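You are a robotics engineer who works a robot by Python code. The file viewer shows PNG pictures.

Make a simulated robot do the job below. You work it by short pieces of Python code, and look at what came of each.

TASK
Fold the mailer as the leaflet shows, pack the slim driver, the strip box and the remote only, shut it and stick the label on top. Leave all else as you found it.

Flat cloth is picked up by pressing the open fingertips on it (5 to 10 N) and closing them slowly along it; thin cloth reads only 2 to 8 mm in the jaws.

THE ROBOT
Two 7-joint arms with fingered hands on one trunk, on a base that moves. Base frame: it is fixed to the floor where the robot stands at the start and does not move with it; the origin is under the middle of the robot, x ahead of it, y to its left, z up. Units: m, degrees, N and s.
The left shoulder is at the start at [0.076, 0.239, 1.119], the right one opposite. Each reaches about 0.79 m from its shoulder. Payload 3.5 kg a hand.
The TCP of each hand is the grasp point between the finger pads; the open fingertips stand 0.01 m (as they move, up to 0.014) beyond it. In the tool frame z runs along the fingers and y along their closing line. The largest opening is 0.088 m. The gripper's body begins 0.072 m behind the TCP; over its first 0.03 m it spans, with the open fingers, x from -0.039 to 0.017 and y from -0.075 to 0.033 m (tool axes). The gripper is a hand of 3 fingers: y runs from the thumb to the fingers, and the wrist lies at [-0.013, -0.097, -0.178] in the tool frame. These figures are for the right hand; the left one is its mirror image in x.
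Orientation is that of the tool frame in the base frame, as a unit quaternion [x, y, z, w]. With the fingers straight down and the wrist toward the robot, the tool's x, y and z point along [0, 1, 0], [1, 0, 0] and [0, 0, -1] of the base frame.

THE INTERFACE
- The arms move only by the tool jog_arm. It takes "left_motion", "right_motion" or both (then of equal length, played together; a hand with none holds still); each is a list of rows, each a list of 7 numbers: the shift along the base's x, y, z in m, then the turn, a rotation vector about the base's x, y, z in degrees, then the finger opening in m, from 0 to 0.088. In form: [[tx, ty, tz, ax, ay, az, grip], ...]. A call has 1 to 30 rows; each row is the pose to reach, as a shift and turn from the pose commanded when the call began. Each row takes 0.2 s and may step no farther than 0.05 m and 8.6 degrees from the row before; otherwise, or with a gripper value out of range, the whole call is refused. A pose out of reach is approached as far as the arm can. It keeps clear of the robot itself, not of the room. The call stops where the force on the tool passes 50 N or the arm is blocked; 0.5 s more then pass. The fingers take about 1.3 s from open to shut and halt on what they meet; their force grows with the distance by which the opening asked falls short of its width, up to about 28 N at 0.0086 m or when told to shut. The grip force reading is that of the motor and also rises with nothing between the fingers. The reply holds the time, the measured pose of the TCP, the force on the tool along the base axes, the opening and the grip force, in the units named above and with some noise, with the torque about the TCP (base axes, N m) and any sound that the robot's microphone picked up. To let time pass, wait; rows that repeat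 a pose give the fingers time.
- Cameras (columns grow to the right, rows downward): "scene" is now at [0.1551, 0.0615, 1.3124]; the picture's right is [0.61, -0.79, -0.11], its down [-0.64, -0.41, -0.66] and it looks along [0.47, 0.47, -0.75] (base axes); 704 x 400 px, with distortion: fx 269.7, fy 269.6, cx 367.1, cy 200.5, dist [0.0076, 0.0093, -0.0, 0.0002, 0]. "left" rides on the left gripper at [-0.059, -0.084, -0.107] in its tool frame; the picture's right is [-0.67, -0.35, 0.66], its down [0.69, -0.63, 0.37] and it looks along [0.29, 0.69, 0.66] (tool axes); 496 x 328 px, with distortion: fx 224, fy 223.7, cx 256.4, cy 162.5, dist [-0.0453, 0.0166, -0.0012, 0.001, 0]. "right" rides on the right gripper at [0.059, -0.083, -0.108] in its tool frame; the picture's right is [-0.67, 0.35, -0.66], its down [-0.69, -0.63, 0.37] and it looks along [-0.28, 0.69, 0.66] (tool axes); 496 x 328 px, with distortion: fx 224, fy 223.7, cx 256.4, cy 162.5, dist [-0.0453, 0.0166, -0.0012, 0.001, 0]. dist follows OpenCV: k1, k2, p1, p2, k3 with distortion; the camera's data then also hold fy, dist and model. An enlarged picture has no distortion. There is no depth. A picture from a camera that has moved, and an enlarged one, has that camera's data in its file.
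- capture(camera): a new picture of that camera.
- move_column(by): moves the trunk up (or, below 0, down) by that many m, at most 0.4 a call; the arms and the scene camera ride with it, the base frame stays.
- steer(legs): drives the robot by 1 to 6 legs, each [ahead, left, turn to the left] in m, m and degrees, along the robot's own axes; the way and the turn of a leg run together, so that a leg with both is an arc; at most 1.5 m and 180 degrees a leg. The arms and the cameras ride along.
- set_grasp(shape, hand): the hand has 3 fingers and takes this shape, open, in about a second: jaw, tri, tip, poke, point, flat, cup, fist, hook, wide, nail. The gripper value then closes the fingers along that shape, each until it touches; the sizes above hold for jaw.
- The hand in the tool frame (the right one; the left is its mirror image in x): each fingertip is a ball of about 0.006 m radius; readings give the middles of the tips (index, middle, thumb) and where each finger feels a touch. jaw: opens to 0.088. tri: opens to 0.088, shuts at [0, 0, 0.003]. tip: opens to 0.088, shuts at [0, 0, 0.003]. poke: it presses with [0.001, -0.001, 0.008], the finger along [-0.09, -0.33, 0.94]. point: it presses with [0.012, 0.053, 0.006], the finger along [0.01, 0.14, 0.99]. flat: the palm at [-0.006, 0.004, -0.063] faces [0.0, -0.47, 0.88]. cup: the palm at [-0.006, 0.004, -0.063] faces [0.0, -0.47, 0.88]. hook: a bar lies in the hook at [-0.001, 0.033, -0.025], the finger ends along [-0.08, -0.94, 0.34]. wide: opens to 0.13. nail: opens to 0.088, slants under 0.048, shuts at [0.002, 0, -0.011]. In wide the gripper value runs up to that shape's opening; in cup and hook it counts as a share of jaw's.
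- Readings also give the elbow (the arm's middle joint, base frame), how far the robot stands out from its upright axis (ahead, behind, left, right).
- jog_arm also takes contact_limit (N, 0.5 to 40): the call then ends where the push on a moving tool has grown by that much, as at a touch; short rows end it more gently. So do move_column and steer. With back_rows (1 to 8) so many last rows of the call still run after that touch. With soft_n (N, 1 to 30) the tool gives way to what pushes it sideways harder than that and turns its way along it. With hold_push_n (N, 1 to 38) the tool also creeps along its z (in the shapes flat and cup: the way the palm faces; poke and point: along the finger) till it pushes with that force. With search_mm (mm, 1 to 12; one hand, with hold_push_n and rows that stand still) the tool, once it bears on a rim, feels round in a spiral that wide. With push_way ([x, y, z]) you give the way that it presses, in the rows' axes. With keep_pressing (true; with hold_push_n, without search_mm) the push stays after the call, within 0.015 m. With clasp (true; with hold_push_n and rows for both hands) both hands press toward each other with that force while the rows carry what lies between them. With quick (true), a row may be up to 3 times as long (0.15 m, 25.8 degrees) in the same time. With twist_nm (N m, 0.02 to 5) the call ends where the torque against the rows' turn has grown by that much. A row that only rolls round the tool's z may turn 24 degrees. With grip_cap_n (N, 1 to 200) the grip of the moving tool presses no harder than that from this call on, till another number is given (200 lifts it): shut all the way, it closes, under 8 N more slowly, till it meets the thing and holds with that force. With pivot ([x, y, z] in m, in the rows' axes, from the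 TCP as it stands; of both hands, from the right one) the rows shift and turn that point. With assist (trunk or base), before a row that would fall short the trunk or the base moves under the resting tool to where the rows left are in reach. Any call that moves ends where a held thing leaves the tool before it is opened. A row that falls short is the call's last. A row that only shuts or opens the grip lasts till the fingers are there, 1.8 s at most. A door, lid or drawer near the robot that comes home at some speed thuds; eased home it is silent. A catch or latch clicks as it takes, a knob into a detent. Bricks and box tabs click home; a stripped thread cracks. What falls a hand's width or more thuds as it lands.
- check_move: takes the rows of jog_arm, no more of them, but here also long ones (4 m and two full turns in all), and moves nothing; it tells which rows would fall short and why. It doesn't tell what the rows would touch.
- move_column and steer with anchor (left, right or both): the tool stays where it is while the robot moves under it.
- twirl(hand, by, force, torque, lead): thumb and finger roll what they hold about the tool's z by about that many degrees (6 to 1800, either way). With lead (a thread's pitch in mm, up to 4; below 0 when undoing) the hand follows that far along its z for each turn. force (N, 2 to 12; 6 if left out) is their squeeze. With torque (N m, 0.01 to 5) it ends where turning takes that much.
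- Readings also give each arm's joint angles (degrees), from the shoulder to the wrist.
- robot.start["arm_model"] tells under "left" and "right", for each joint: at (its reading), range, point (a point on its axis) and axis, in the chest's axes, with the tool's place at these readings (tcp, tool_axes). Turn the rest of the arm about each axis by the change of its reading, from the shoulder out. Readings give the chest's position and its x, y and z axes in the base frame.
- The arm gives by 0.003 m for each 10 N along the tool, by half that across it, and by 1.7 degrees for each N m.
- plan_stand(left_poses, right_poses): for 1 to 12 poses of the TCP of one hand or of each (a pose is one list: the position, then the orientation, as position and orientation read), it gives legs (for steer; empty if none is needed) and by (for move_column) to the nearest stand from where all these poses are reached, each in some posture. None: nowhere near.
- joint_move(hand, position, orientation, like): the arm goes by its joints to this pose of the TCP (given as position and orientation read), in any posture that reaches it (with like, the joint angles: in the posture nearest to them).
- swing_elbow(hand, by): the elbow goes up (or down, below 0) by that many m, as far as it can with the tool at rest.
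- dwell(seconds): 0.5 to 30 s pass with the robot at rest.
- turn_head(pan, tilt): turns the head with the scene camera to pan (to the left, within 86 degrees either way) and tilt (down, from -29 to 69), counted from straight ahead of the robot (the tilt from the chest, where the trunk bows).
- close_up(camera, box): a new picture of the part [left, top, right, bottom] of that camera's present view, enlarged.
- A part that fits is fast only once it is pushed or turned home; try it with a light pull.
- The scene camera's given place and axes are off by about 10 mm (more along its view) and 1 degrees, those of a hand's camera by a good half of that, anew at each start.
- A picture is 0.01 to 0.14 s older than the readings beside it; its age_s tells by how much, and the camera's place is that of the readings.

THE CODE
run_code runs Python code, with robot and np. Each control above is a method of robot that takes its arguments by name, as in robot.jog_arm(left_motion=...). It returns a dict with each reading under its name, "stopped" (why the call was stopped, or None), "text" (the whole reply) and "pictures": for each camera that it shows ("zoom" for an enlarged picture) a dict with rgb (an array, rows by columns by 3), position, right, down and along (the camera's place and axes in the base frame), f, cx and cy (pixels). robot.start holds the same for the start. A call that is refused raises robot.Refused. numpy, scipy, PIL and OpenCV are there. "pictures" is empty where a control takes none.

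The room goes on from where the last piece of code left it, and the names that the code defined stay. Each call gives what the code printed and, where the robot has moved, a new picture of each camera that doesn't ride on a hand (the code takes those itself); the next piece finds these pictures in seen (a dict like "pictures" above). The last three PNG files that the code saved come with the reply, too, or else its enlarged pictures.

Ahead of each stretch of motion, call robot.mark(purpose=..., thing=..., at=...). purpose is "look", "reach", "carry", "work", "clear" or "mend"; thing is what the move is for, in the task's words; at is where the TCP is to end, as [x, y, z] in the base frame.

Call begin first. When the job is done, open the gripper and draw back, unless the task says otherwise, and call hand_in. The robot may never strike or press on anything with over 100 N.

Request:
begin()

```text
The code runs in /workdir/runs/start0.
time_s: 0.0
left_position: [0.3605, 0.4294, 0.9049]
left_orientation: [0.707, 0.707, -0.002, 0.001]
left_force: [0.0, 0.5, 0.0]
left_moment: [0.05, 0.02, -0.02]
left_width: 0.0877
left_gripper_force: 0.1
left_shape: jaw
left_fingertips: [[-0.0052, 0.0492, 0.002], [0.0086, 0.0503, 0.0034], [0.0001, -0.0498, 0.0005]]
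left_joint angles: [45.3, 127.8, -69.3, 135.5, 57.0, -21.8, 69.0]
left_elbow: [0.0523, 0.4953, 1.2745]
right_position: [0.493, 0.032, 0.9507]
right_orientation: [0.707, 0.707, -0.001, 0.001]
right_force: [-0.2, -0.9, 0.6]
right_moment: [-0.04, -0.03, 0.02]
right_width: 0.0875
right_gripper_force: 0.0
right_shape: jaw
right_fingertips: [[0.0059, 0.0484, 0.0023], [-0.0087, 0.0496, 0.0026], [0.0005, -0.05, 0.001]]
right_joint angles: [107.9, 33.9, -86.7, 106.4, -148.6, 97.1, -108.7]
right_elbow: [0.3784, -0.2631, 1.1935]
trunk travel left (down, up): [-0.2, 0.255]
robot x, y, heading: [-0.0006, 0.0014, 0.1]
stands out: [0.556, 0.23, 0.571, 0.319]
chest position: [0.024, 0.0017, 1.1218]
chest axes: [[0.9848, -0.0003, -0.1736], [0.0, 1.0, -0.0016], [0.1736, 0.0015, 0.9848]]
head pan, tilt: [38.3, 40.8]
at 0 s; pictures: scene
```

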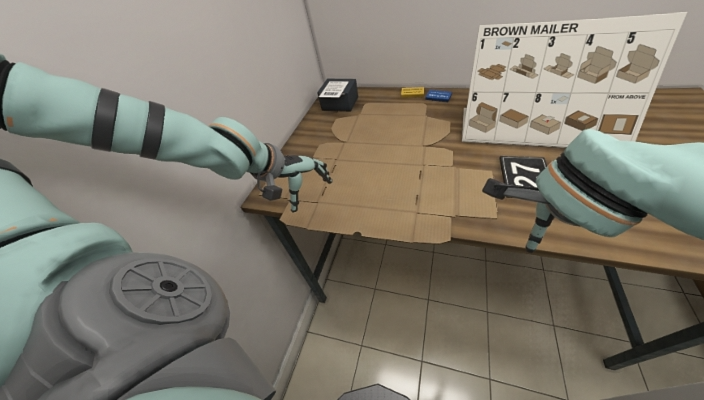

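```python
from PIL import Image
import json
print(robot.start.keys())
p=robot.start['pictures']['scene']
for k,v in p.items():
    if k!='rgb': print(k,v)
def save(pic,name):
    Image.fromarray(np.asarray(pic['rgb']).astype('uint8')).save(name)
z=robot.close_up(camera='scene',box=[455,5,695,150])
print(z['text'])
save(z['pictures']['zoom'],'leaf.png')
z2=robot.close_up(camera='scene',box=[270,70,520,260])
save(z2['pictures']['zoom'],'box.png')
print(z2['pictures']['zoom']['rgb'].shape)
print(robot.start['arm_model'])
```

```text
dict_keys(['stopped', 'text', 'time_s', 'left_position', 'left_orientation', 'left_force', 'left_moment', 'left_width', 'left_gripper_force', 'left_shape', 'left_fingertips', 'left_joint angles', 'left_elbow', 'right_position', 'right_orientation', 'right_force', 'right_moment', 'right_width', 'right_gripper_force', 'right_shape', 'right_fingertips', 'right_joint angles', 'right_elbow', 'trunk travel left (down, up)', 'robot x, y, heading', 'stands out', 'chest position', 'chest axes', 'head pan, tilt', 'pictures', 'arm_model'])
position [0.1551 0.0615 1.3124]
right [ 0.6098 -0.7854 -0.1062]
down [-0.6365 -0.4054 -0.6562]
along [ 0.4723  0.4678 -0.7471]
f 269.7
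cx 367.1
cy 200.5
fy 269.6
dist [ 0.0076  0.0093 -0.      0.0002  0.    ]
model radial
age_s 0.025
2.74 times; it has an f, cx and cy of its own
(397, 704, 3)
{'left': {'at': [45.33, 127.8, -69.25, 135.48, 56.97, -21.82, 69.0], 'range': [[-66.0, 170.0], [-23.0, 147.0], [-147.0, 147.0], [2.0, 144.0], [-164.0, 164.0], [-164.0, 164.0], [-172.0, 172.0]], 'point': [[0.0367, 0.1713, 0.0011], [0.0508, 0.2369, 0.0069], [0.028, 0.311, 0.0533], [0.0001, 0.4961, 0.1544], [0.0853, 0.495, 0.1104], [0.2391, 0.4389, 0.0055], [0.2794, 0.439, -0.0319]], 'axis': [[0.0011, -0.9549, -0.297], [0.7012, -0.211, 0.681], [0.252, -0.8202, -0.5136], [-0.4194, 0.3857, -0.8218], [-0.7911, 0.2886, 0.5393], [-0.9169, -0.3097, -0.2518], [-0.7322, -0.0011, 0.6811]], 'slides': [False, False, False, False, False, False, False], 'tcp': [0.3656, 0.4265, -0.1526], 'tool_axes': [[0.0002, 1.0, 0.0018], [0.9846, -0.0005, 0.1749], [0.1749, 0.0017, -0.9846]]}, 'right': {'at': [107.92, 33.86, -86.65, 106.38, -148.56, 97.13, -108.67], 'range': [[-66.0, 170.0], [-23.0, 147.0], [-147.0, 147.0], [2.0, 144.0], [-164.0, 164.0], [-164.0, 164.0], [-172.0, 172.0]], 'point': [[0.0368, -0.1748, 0.0005], [0.0557, -0.2345, 0.0254], [0.1379, -0.2514, 0.0587], [0.3372, -0.2633, 0.1322], [0.3634, -0.1719, 0.1192], [0.361, 0.0167, 0.0723], [0.4012, 0.0168, 0.0348]], 'axis': [[-0.0006, -0.9558, 0.294], [0.3102, -0.2797, -0.9086], [0.9105, -0.1873, 0.3686], [-0.3257, 0.2242, 0.9185], [-0.0124, 0.9704, -0.2413], [-0.1927, 0.2791, -0.9408], [0.7322, 0.0019, -0.6811]], 'slides': [False, False, False, False, False, False, False], 'tcp': [0.4875, 0.0298, -0.0858], 'tool_axes': [[-0.0007, 1.0, 0.0021], [0.9846, 0.0003, 0.1749], [0.1749, 0.0022, -0.9846]]}}
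at 0 s; pictures: leaf.png, box.png
```

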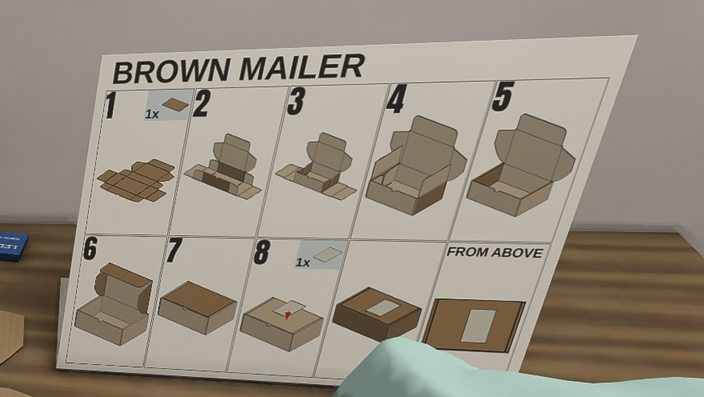

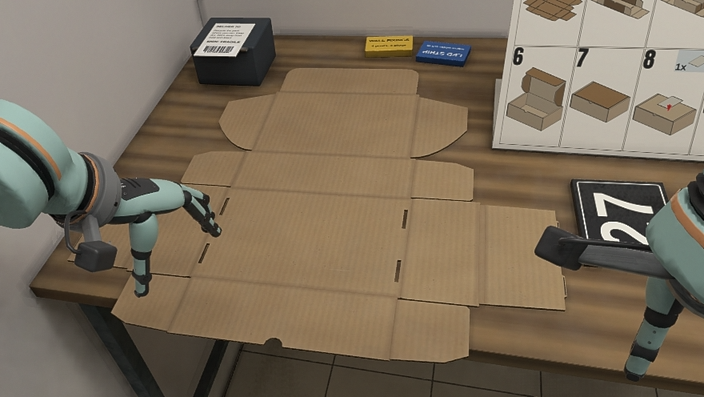

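```python
for i,b in enumerate([[475,30,575,90],[555,25,665,90],[465,82,570,140]]):
    z=robot.close_up(camera='scene',box=b)
    im=Image.fromarray(z['pictures']['zoom']['rgb']); im=im.resize((im.width*2,im.height*2),Image.LANCZOS); im.save(f'l{i}.png')
```

```text
at 0 s; pictures: l0.png, l1.png, l2.png
```

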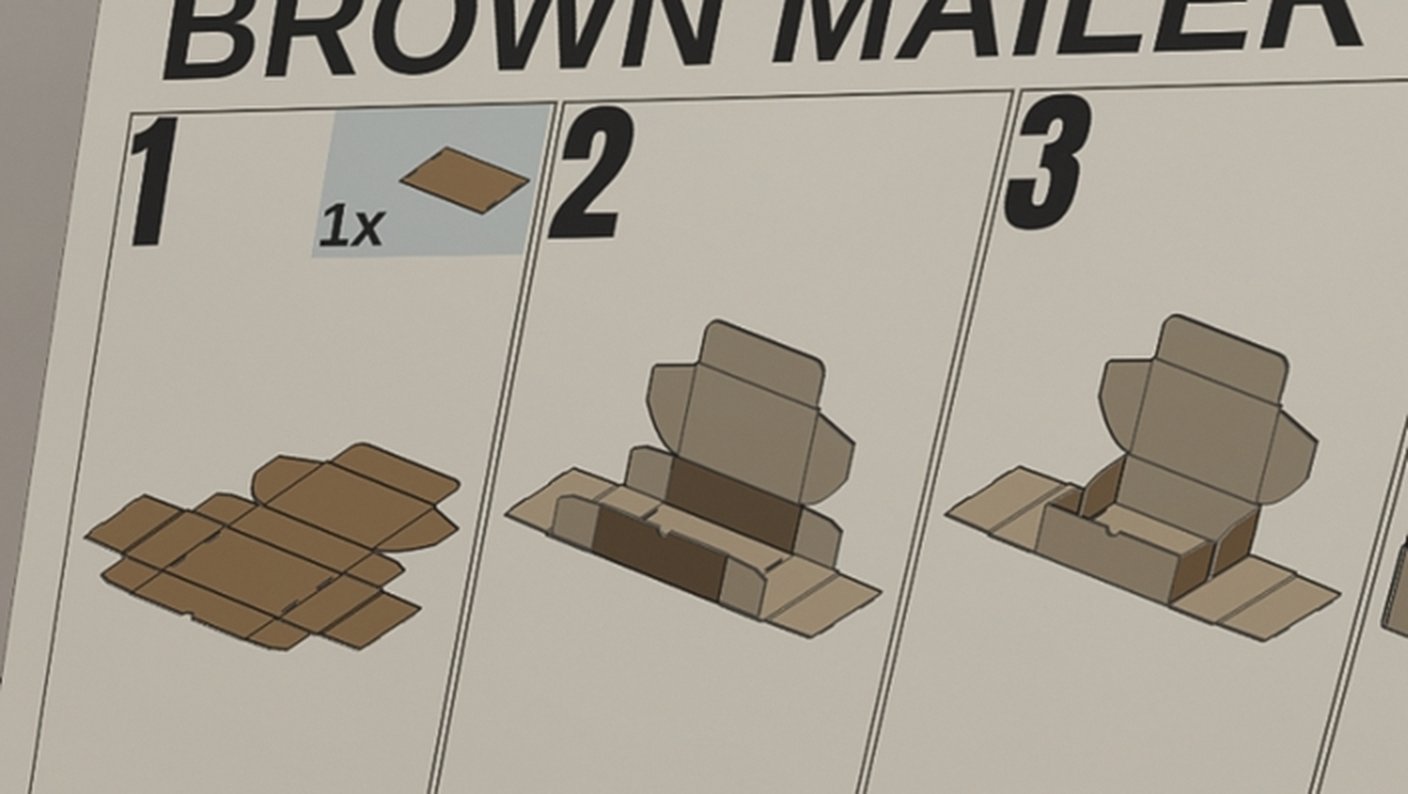

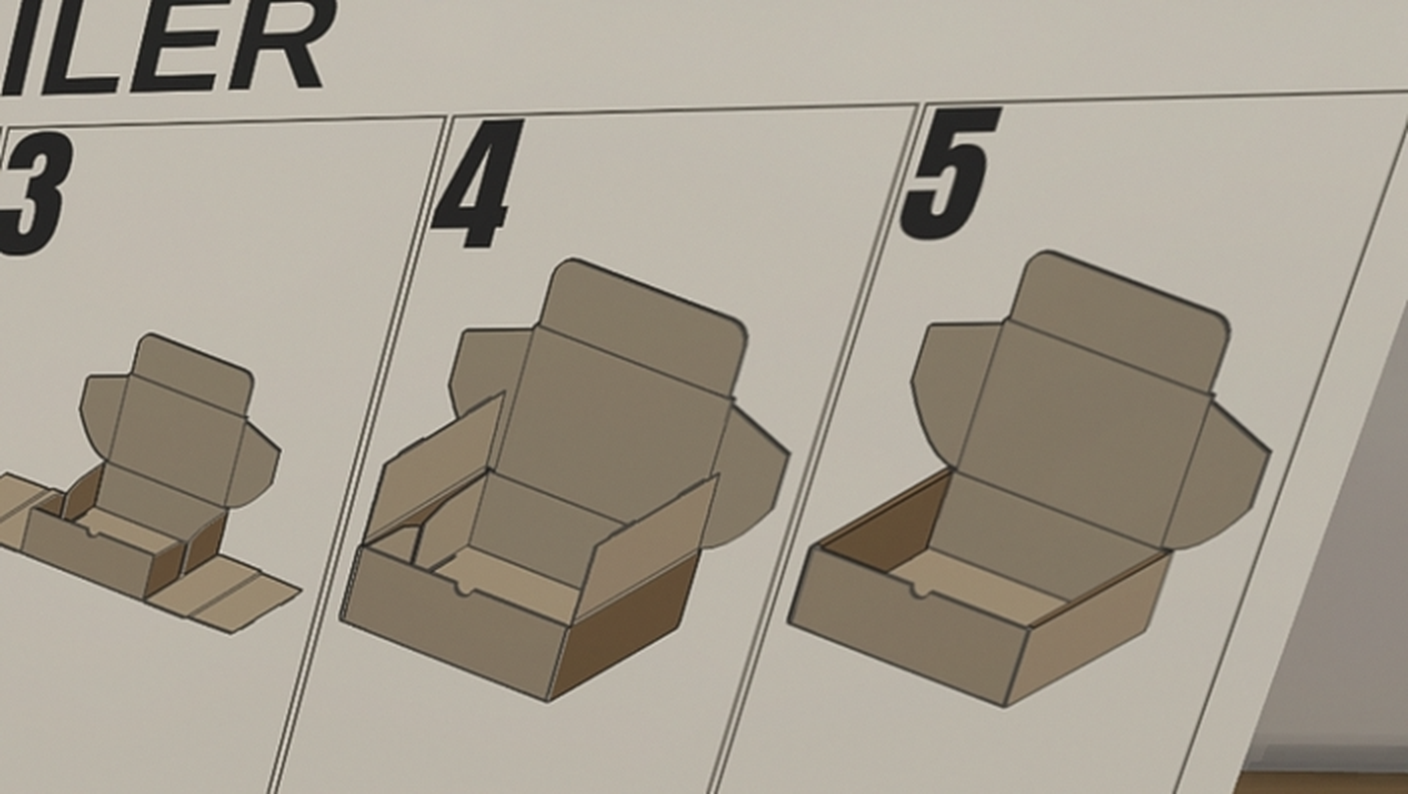

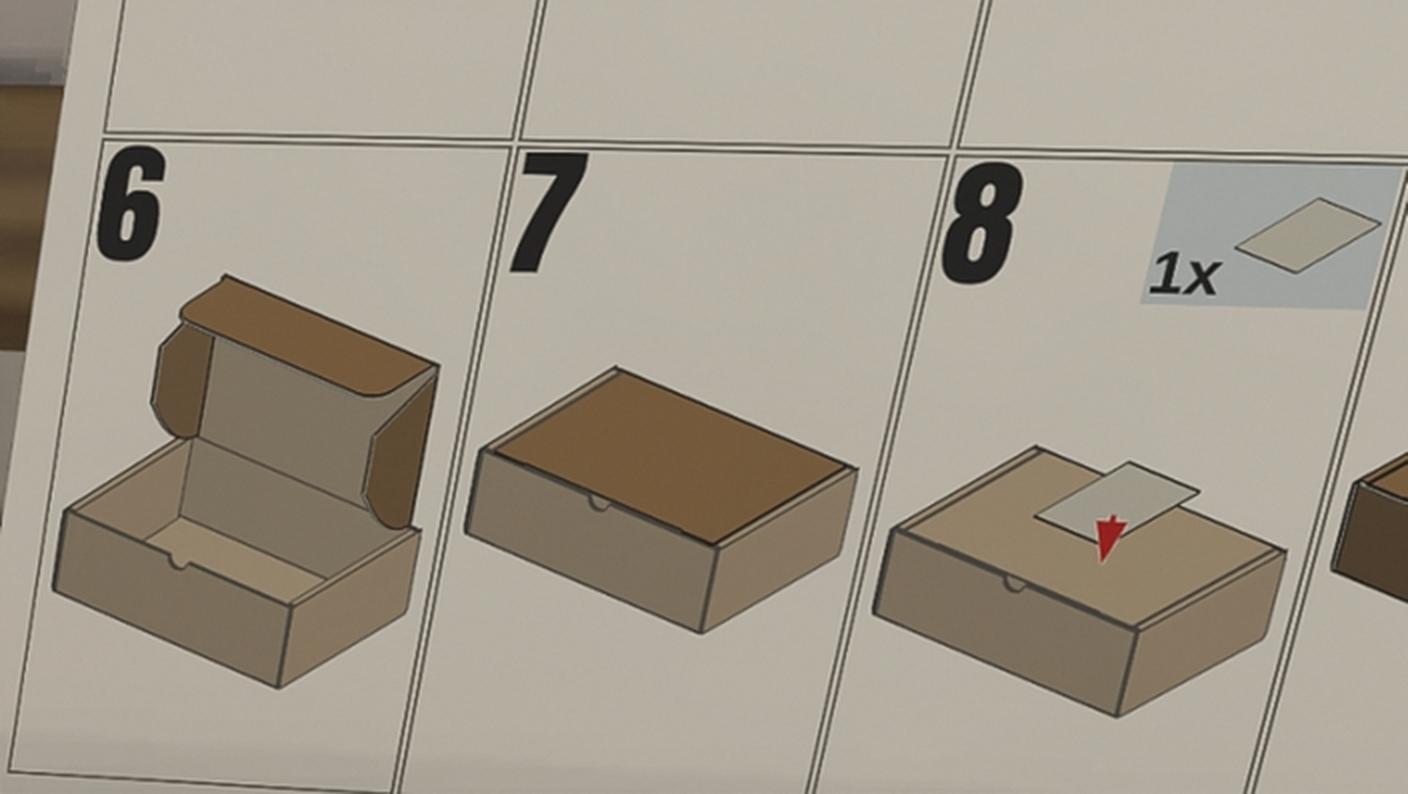

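```python
def up(pic,name,s=2):
    im=Image.fromarray(np.asarray(pic['rgb']).astype('uint8')); im=im.resize((int(im.width*s),int(im.height*s)),Image.LANCZOS); im.save(name)
L0=robot.capture(camera='left')['pictures']['left']; up(L0,'a.png')
R0=robot.capture(camera='right')['pictures']['right']; up(R0,'b.png')
z=robot.close_up(camera='scene',box=[310,65,460,120]); up(z['pictures']['zoom'],'c.png')
```

```text
at 0 s; pictures: a.png, b.png, c.png
```

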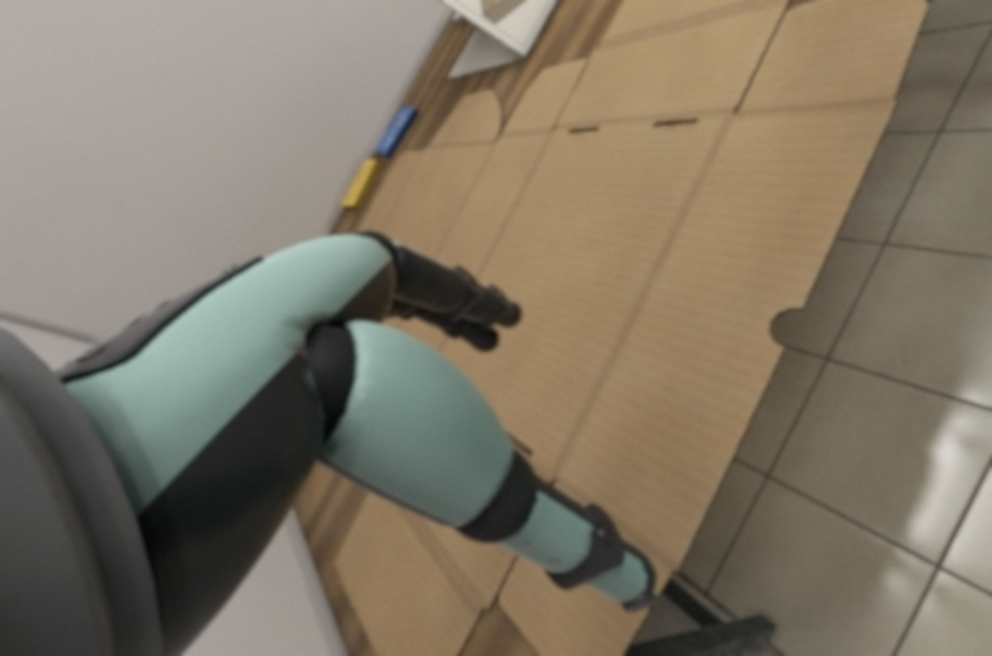

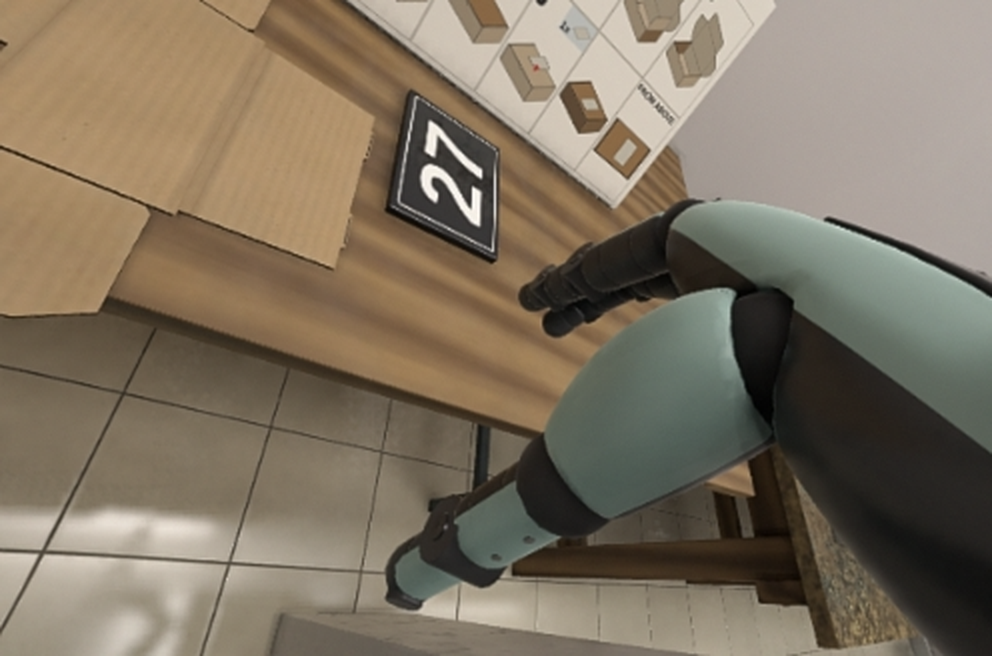

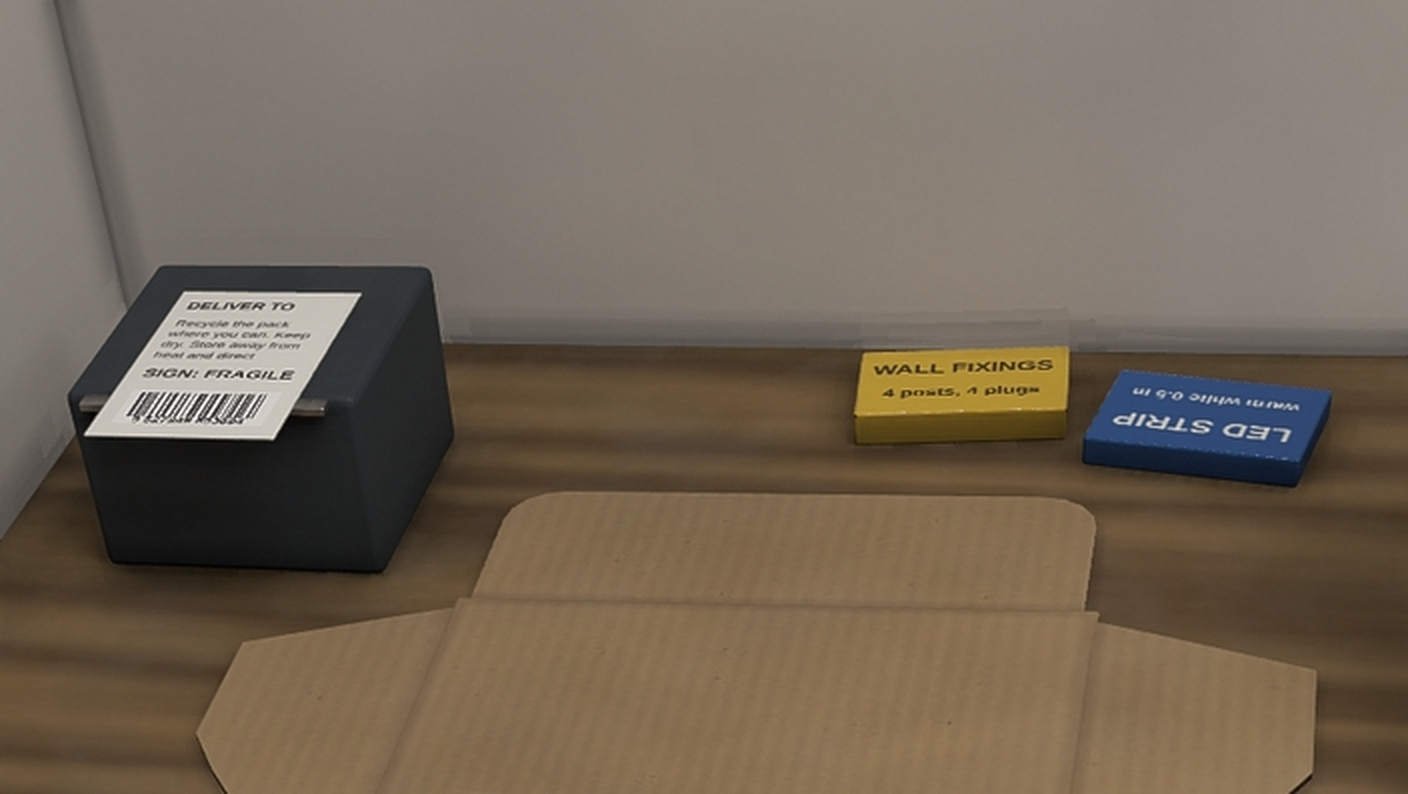

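```python
S0=robot.capture(camera='scene')['pictures']['scene']
zs0={}
for nm,b in dict(box=[270,70,520,260],boxL=[235,140,380,250],boxR=[390,140,535,250],back=[310,65,460,160],mid=[310,130,460,240]).items():
    zs0[nm]=robot.close_up(camera='scene',box=b)['pictures']['zoom']
robot.mark(purpose='look',thing='slim driver and remote',at=[0.493,0.032,0.951])
r=robot.turn_head(pan=-35,tilt=35)
print(r['text'])
S1=r['pictures']['scene'] if r['pictures'] else robot.capture(camera='scene')['pictures']['scene']
up(S1,'a.png')
```

```text
time_s: 1.9
left_position: [0.3607, 0.4292, 0.9046]
left_orientation: [0.707, 0.707, -0.002, 0.0]
left_force: [-0.5, 0.1, 0.0]
left_moment: [0.01, 0.0, 0.01]
left_width: 0.0877
left_gripper_force: 0.0
left_shape: jaw
left_fingertips: [[-0.0052, 0.0492, 0.002], [0.0086, 0.0503, 0.0034], [0.0001, -0.0498, 0.0005]]
left_joint angles: [45.2, 127.7, -69.1, 135.4, 57.2, -21.8, 68.8]
left_elbow: [0.0523, 0.4953, 1.2745]
right_position: [0.4927, 0.0321, 0.9506]
right_orientation: [0.707, 0.707, -0.001, 0.001]
right_force: [0.4, 0.7, -0.6]
right_moment: [0.01, 0.0, 0.03]
right_width: 0.0875
right_gripper_force: 0.1
right_shape: jaw
right_fingertips: [[0.0059, 0.0484, 0.0023], [-0.0087, 0.0496, 0.0026], [0.0005, -0.05, 0.001]]
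right_joint angles: [107.9, 33.8, -86.7, 106.4, -148.5, 97.2, -108.7]
right_elbow: [0.3784, -0.2631, 1.1935]
trunk travel left (down, up): [-0.2, 0.255]
robot x, y, heading: [-0.0006, 0.0014, 0.1]
stands out: [0.556, 0.23, 0.571, 0.319]
chest position: [0.024, 0.0016, 1.1218]
chest axes: [[0.9848, -0.0003, -0.1736], [0.0, 1.0, -0.0015], [0.1736, 0.0015, 0.9848]]
head pan, tilt: [-35.1, 35.1]
at 2 s; pictures: scene, a.png
```

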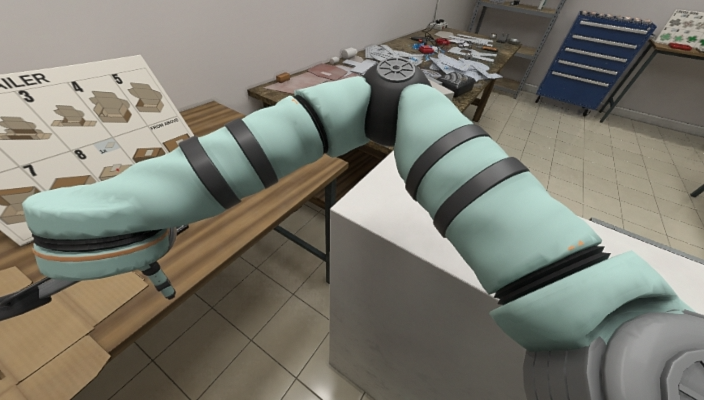

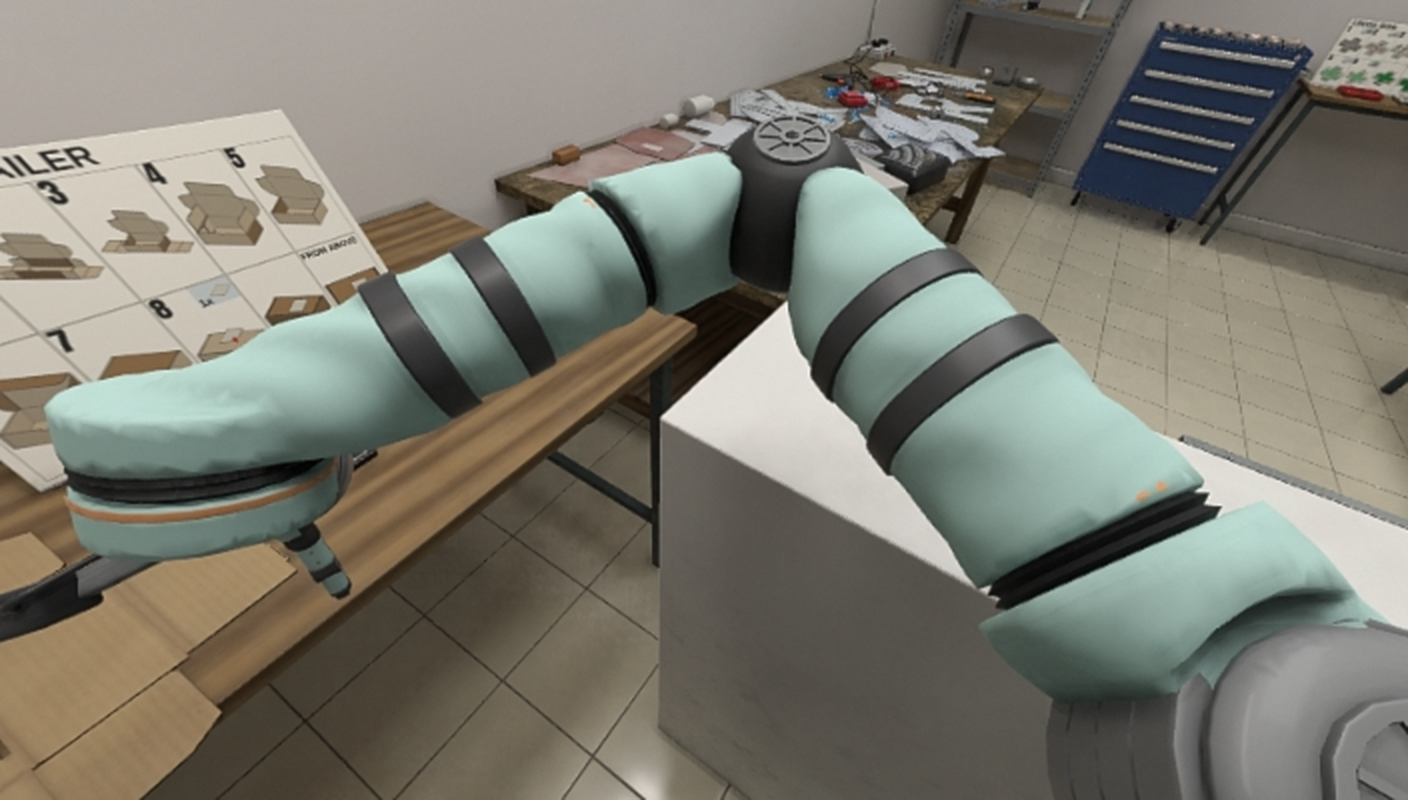

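```python
r=robot.turn_head(pan=-84,tilt=35)
S2=robot.capture(camera='scene')['pictures']['scene']
up(S2,'a.png')
```

```text
at 3 s; pictures: scene, a.png
```

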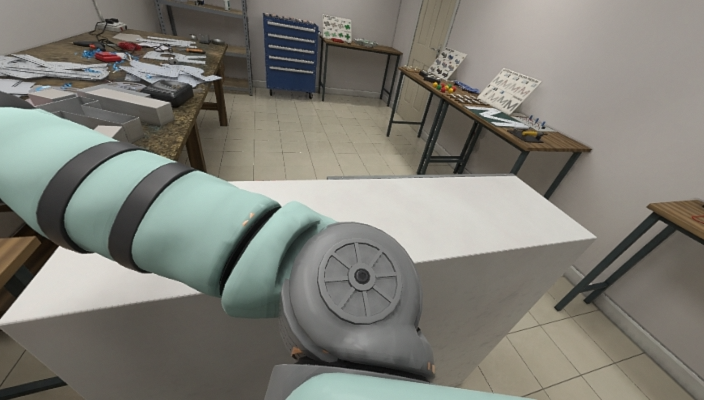

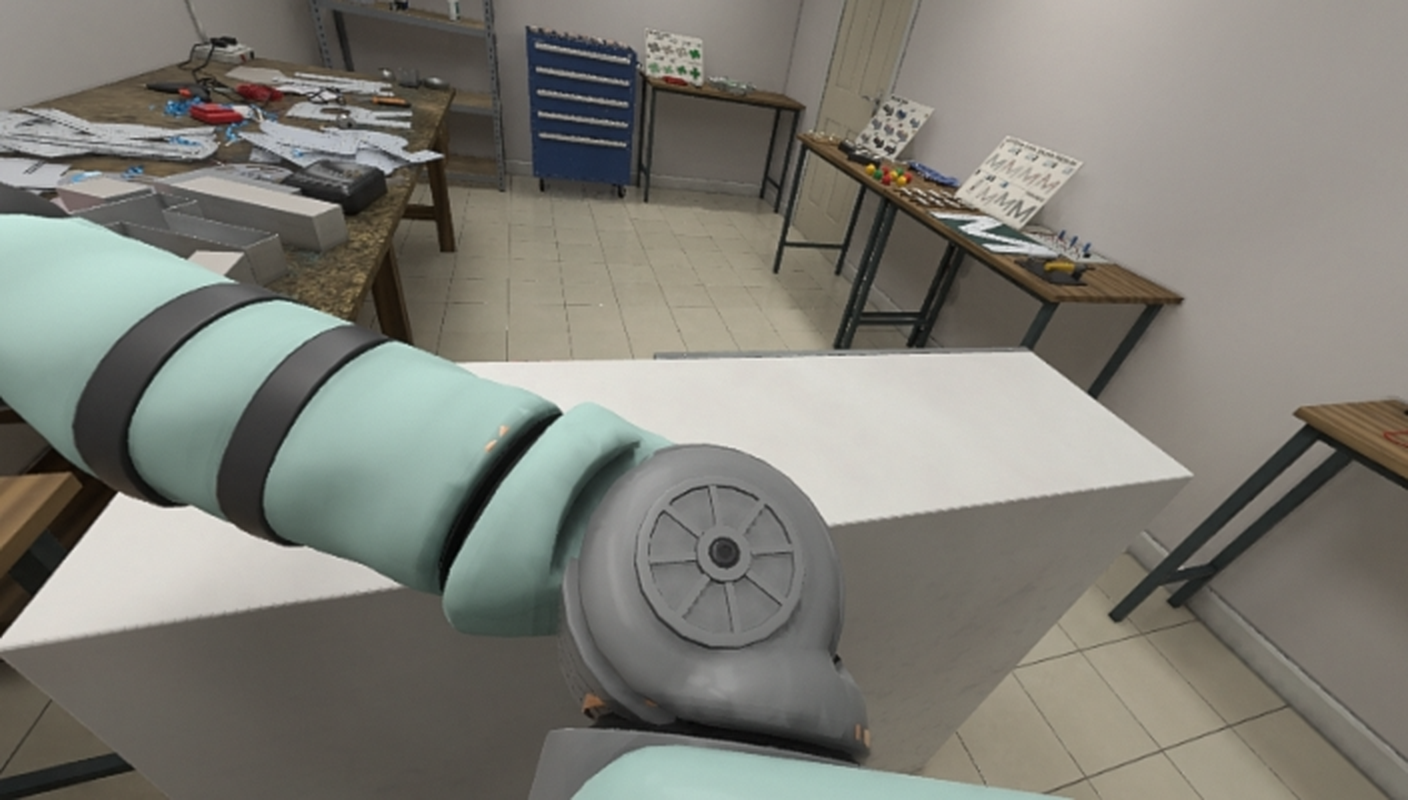

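```python
import cv2
from scipy.spatial.transform import Rotation as Rot
def ray(pic,u,v):
    f=pic['f']; fy=pic.get('fy',f)
    d=pic.get('dist',None)
    if d is not None and np.any(np.asarray(d)!=0):
        K=np.array([[f,0,pic['cx']],[0,fy,pic['cy']],[0,0,1.]])
        x,y=cv2.undistortPoints(np.array([[[u,v]]],float),K,np.asarray(d,float))[0,0]
    else:
        x=(u-pic['cx'])/f; y=(v-pic['cy'])/fy
    w=np.array(pic['along'])+x*np.array(pic['right'])+y*np.array(pic['down'])
    return np.array(pic['position'],float), w/np.linalg.norm(w)
def onz(pic,u,v,z):
    o,d=ray(pic,u,v); return o+d*(z-o[2])/d[2]
def proj(pic,P):
    P=np.atleast_2d(P)-np.array(pic['position'])
    x=P@np.array(pic['right']); y=P@np.array(pic['down']); z=P@np.array(pic['along'])
    x=x/z;y=y/z
    d=pic.get('dist',None)
    if d is not None:
        k1,k2,p1,p2,k3=d; r2=x*x+y*y; s=1+k1*r2+k2*r2**2+k3*r2**3
        x,y=x*s+2*p1*x*y+p2*(r2+2*x*x), y*s+p1*(r2+2*y*y)+2*p2*x*y
    return np.stack([pic['cx']+pic['f']*x,pic['cy']+pic.get('fy',pic['f'])*y],1)
def tri(obs):
    A=np.zeros((3,3));b=np.zeros(3);rs=[]
    for pic,u,v in obs:
        o,d=ray(pic,u,v);M=np.eye(3)-np.outer(d,d);A+=M;b+=M@o;rs.append((o,M))
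    P=np.linalg.solve(A,b)
    return P,[round(float(np.linalg.norm(M@(P-o))),4) for o,M in rs]
zb=zs0['box']
print({k:v for k,v in zb.items() if k!='rgb'})
# front-right base corner, notch, right side flap's corners
print(tri([(zb,398,298),(L0,738/2,110/2)]))
print(tri([(zb,273,338),(L0,771/2,326/2)]))
print(tri([(zb,565,310),(R0,333/2,268/2)]))
print(tri([(zb,479,305),(R0,177/2,214/2)]))
print(tri([(zb,571,180),(R0,410/2,90/2)]))
print(tri([(zb,411,199),(L0,556/2,128/2)]))
up(zs0['boxR'],'a.png');up(zs0['boxL'],'b.png');up(zs0['mid'],'c.png')
```

```text
{'position': array([0.1551, 0.0615, 1.3124]), 'right': array([ 0.6098, -0.7854, -0.1062]), 'down': array([-0.6365, -0.4054, -0.6562]), 'along': array([ 0.4723,  0.4678, -0.7471]), 'f': 564.2, 'cx': 294.1, 'cy': 272.3, 'age_s': 0.025}
(array([0.51752578, 0.2610991 , 0.78269757]), [0.006, 0.006])
(array([0.38933404, 0.34839874, 0.78732664]), [0.0057, 0.0057])
(array([0.58590785, 0.10517288, 0.81153665]), [0.0058, 0.0058])
(array([0.5329087 , 0.17428668, 0.82787146]), [0.0028, 0.0028])
(array([0.73120308, 0.16458808, 0.8521242 ]), [0.0063, 0.0063])
(array([0.68492508, 0.33841968, 0.7739367 ]), [0.0055, 0.0055])
at 3 s; pictures: a.png, b.png, c.png
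```

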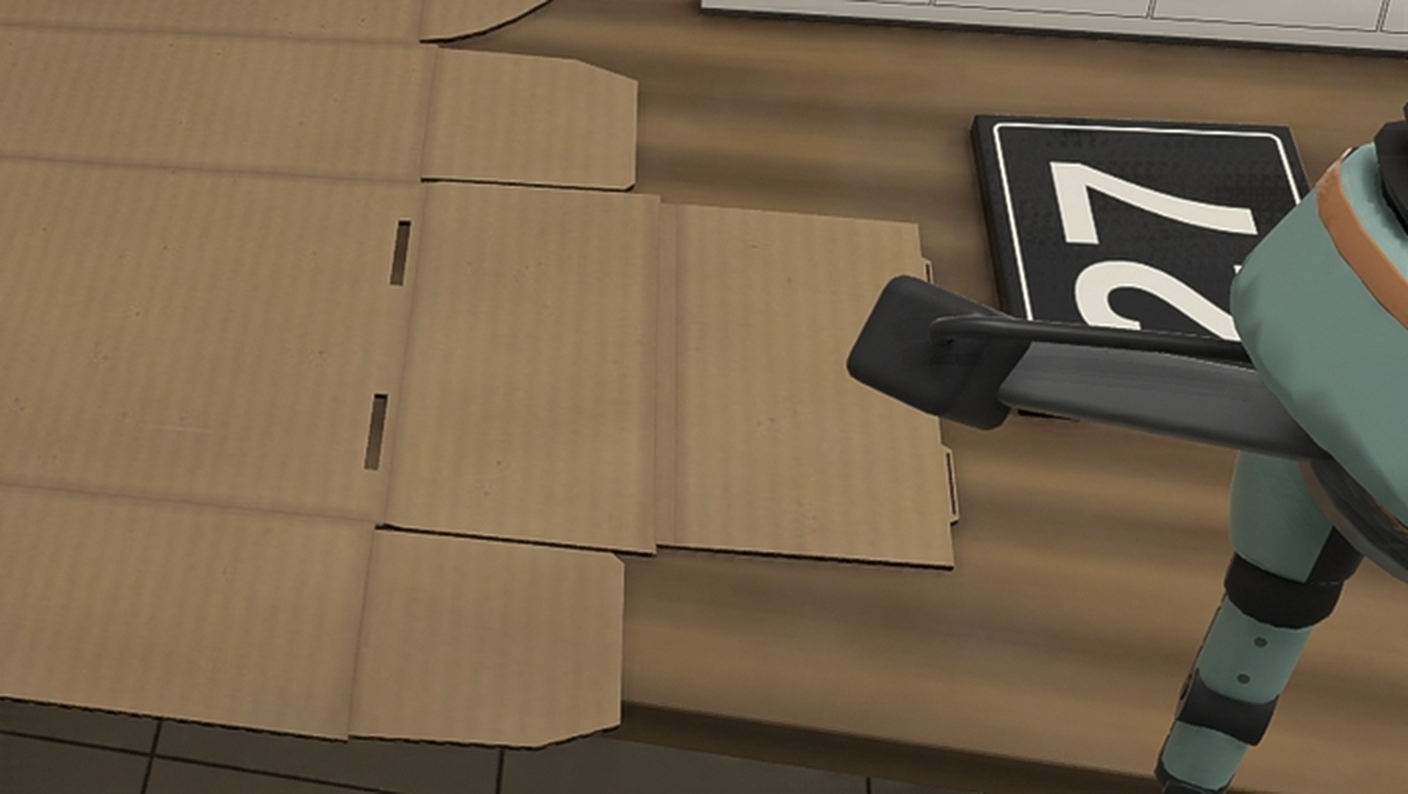

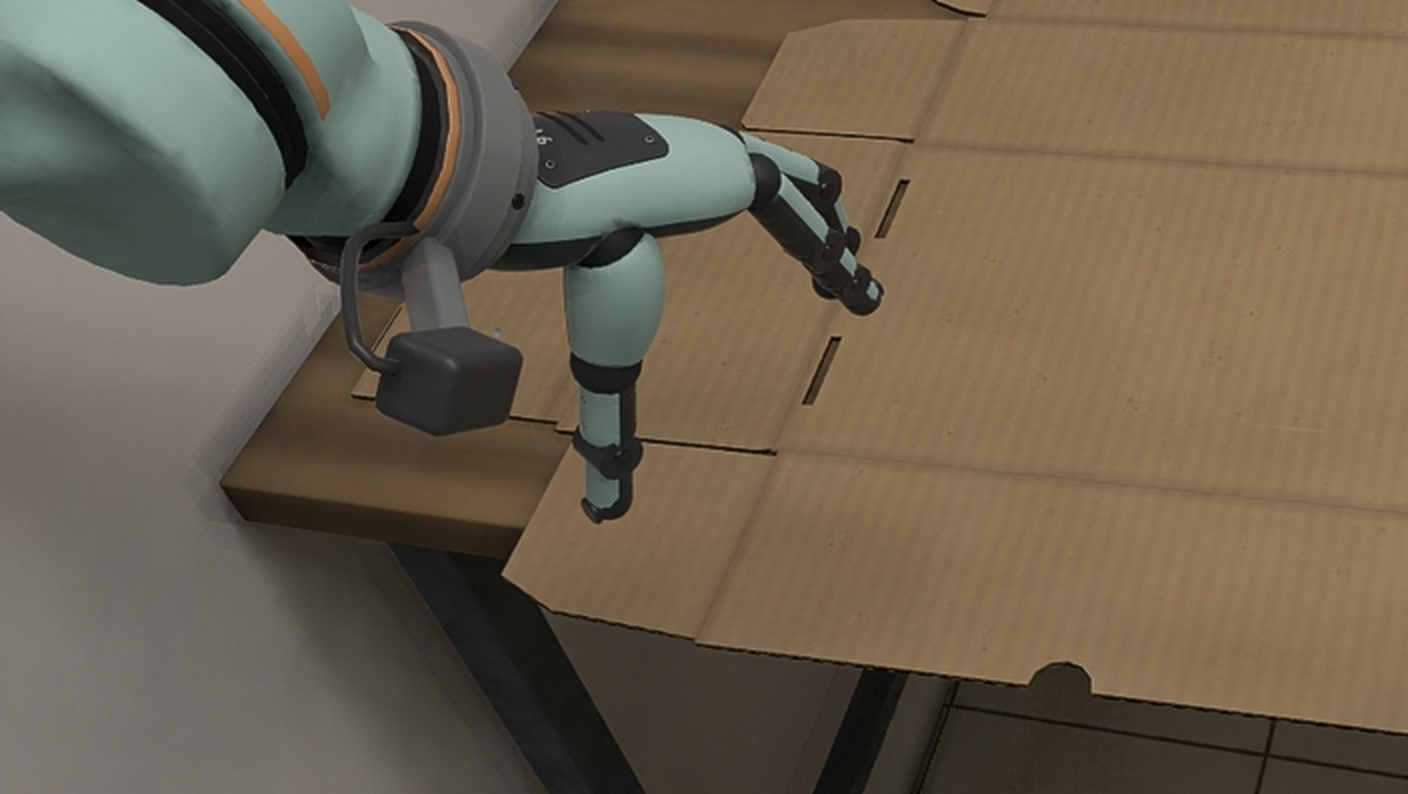

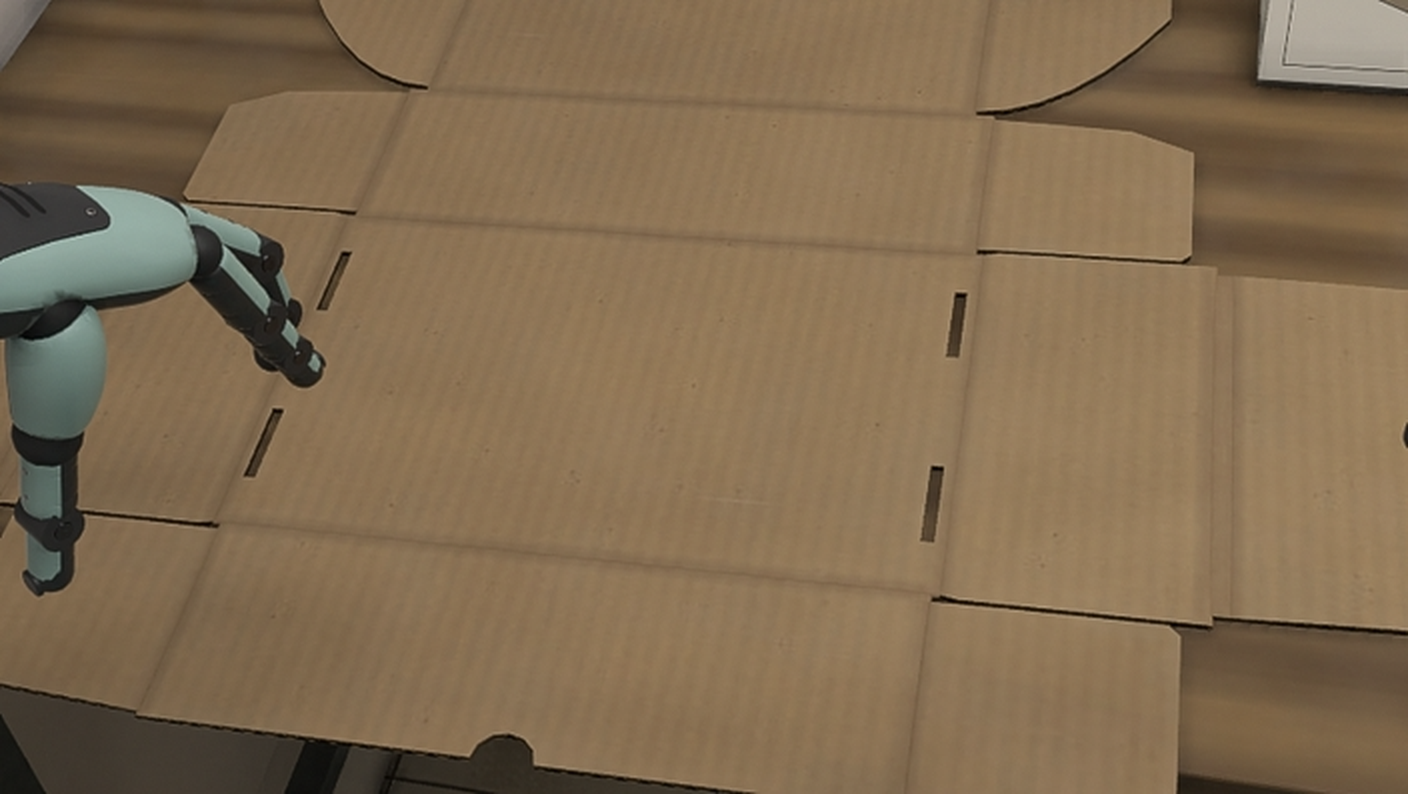

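```python
np.set_printoptions(precision=4,suppress=True)
ZT=0.78
zm=zs0['mid'];zR=zs0['boxR'];zL=zs0['boxL'];zB=zs0['back']
def P(pic,u,v,z=ZT,s=2): return onz(pic,(u+0.5)/s-0.5,(v+0.5)/s-0.5,z)
pts=dict(FL=P(zm,218,524),FR=P(zm,938,597),BL=P(zm,357,213),BR=P(zm,980,253),
 fwL=P(zm,137,715),fwR=P(zR,347,740),bwL=P(zm,412,90),bwR=P(zm,995,117),
 sR1=P(zR,655,553),sR2=P(zR,659,196),sR3=P(zR,676,547),sR4=P(zR,953,568),sR5=P(zR,918,224),
 earR=P(zR,623,560),earR2=P(zR,619,722),tabL=P(zL,221,485),tabE=P(zR,622,702),tabE2=P(zR,1155,775),
 sL4=P(zL,352,397))
for k,v in pts.items(): print(k,v)
ex=pts['FR']-pts['FL']+pts['BR']-pts['BL']; ex/=np.linalg.norm(ex)
print('ex',ex,np.degrees(np.arctan2(ex[1],ex[0])))
ey=pts['BL']-pts['FL']+pts['BR']-pts['FR']; ey/=np.linalg.norm(ey)
print('ey',ey,np.degrees(np.arctan2(ey[1],ey[0])))
ey=np.cross([0,0,1],ex)
C0=(pts['FL']+pts['FR']+pts['BL']+pts['BR'])/4
def loc(p): return np.array([(p-C0)@ex,(p-C0)@ey,p[2]])
for k,v in pts.items(): print(k,loc(v))
print('C0',C0,'robot',loc(np.zeros(3)))
for k,(u,v) in dict(lidL=(275,93),lidR=(419,96),tuckL=(290,69),tuckR=(416,70),wingL=(221,120),wingR=(467,120),wingR2=(467,107),prnL=(198,84),prnR=(264,85),yel=(388,57),blue=(440,64),leafL=(493,148),leafR=(703,159),n27=(571,185),backedge=(330,37)).items():
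    print(k,loc(onz(zb,u,v,ZT)))
for k,(u,v) in dict(tabRf=(696,325),tabRb=(430,202)).items(): print(k,loc(P(S1,u,v)))
print('counter floor',loc(P(S1,660,735,0)),P(S1,660,735,0))
print(tri([(S1,661/2,413/2),(S2,0,651/2)]))
for zz in (0.9,):
  for u,v in [(0,651),(1192,474),(1032,351)]: print(loc(P(S2,u,v,zz)),P(S2,u,v,zz))
print(loc(P(S1,661,413,0.9)))
```

```text
FL [0.4134 0.5038 0.78  ]
FR [0.5275 0.264  0.78  ]
BL [0.5746 0.5788 0.78  ]
BR [0.6875 0.3404 0.78  ]
fwL [0.3348 0.4656 0.78  ]
fwR [0.4472 0.2286 0.78  ]
bwL [0.6529 0.6152 0.78  ]
bwR [0.7661 0.3786 0.78  ]
sR1 [0.566  0.1826 0.78  ]
sR2 [0.7262 0.2587 0.78  ]
sR3 [0.5719 0.178  0.78  ]
sR4 [0.6115 0.1015 0.78  ]
sR5 [0.7605 0.1711 0.78  ]
earR [0.5577 0.1899 0.78  ]
earR2 [0.4997 0.1624 0.78  ]
tabL [0.2823 0.6779 0.78  ]
tabE [0.5069 0.165  0.78  ]
tabE2 [0.569  0.0261 0.78  ]
sL4 [0.3402 0.6714 0.78  ]
ex [ 0.4286 -0.9035  0.    ] -64.62028605603436
ey [0.9046 0.4263 0.    ] 25.229989521722704
FL [-0.133  -0.0889  0.78  ]
FR [ 0.1326 -0.0886  0.78  ]
BL [-0.1317  0.0889  0.78  ]
BR [0.1321 0.0886 0.78  ]
fwL [-0.1321 -0.1763  0.78  ]
fwR [ 0.1302 -0.1764  0.78  ]
bwL [-0.131   0.1752  0.78  ]
bwR [0.1313 0.1761 0.78  ]
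sR1 [ 0.2226 -0.0888  0.78  ]
sR2 [0.2225 0.0886 0.78  ]
sR3 [ 0.2293 -0.0853  0.78  ]
sR4 [ 0.3154 -0.0824  0.78  ]
sR5 [0.3164 0.0821 0.78  ]
earR [ 0.2124 -0.0931  0.78  ]
earR2 [ 0.2124 -0.1573  0.78  ]
tabL [-0.3465 -0.1328  0.78  ]
tabE [ 0.2132 -0.1497  0.78  ]
tabE2 [ 0.3653 -0.1531  0.78  ]
sL4 [-0.3157 -0.0832  0.78  ]
C0 [0.5507 0.4218 0.78  ] robot [ 0.145  -0.6784  0.    ]
lidL [-0.1255  0.3419  0.78  ]
lidR [0.1235 0.3435 0.78  ]
tuckL [-0.1166  0.4232  0.78  ]
tuckR [0.1122 0.426  0.78  ]
wingL [-0.1994  0.2554  0.78  ]
wingR [0.202 0.279 0.78 ]
wingR2 [0.2012 0.315  0.78  ]
prnL [-0.2792  0.3657  0.78  ]
prnR [-0.1522  0.367   0.78  ]
yel [0.0583 0.47   0.78  ]
blue [0.1523 0.4474 0.78  ]
leafL [0.2403 0.21   0.78  ]
leafR [0.5133 0.2056 0.78  ]
n27 [0.3405 0.1354 0.78  ]
backedge [-0.063   0.5449  0.78  ]
tabRf [ 0.9205 -0.1633  0.78  ]
tabRb [0.9446 0.5224 0.78  ]
counter floor [ 0.5601 -0.3541  0.    ] [ 0.4709 -0.2361  0.    ]
(array([ 0.5115, -0.2522,  0.9217]), [0.002, 0.002])
[ 0.6067 -0.309   0.9   ] [ 0.5316 -0.2589  0.9   ]
[ 0.5745 -1.5476  0.9   ] [-0.6013 -0.7606  0.9   ]
[ 0.9143 -1.5679  0.9   ] [-0.4739 -1.0763  0.9   ]
[ 0.6127 -0.3096  0.9   ]
at 3 s; pictures: none, as the robot has not moved
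```

```python
z=robot.close_up(camera='left',box=[160,0,300,115]); up(z['pictures']['zoom'],'a.png')
z=robot.close_up(camera='right',box=[260,40,400,150]); up(z['pictures']['zoom'],'b.png')
print(loc(np.array(L0['position'])),loc(np.array(R0['position'])),loc(np.array(S0['position'])))
up(S0,'c.png')
```

```text
[-0.0709 -0.2684  1.0128] [ 0.2388 -0.2696  1.058 ] [ 0.1559 -0.5119  1.3124]
at 3 s; pictures: a.png, b.png, c.png
```

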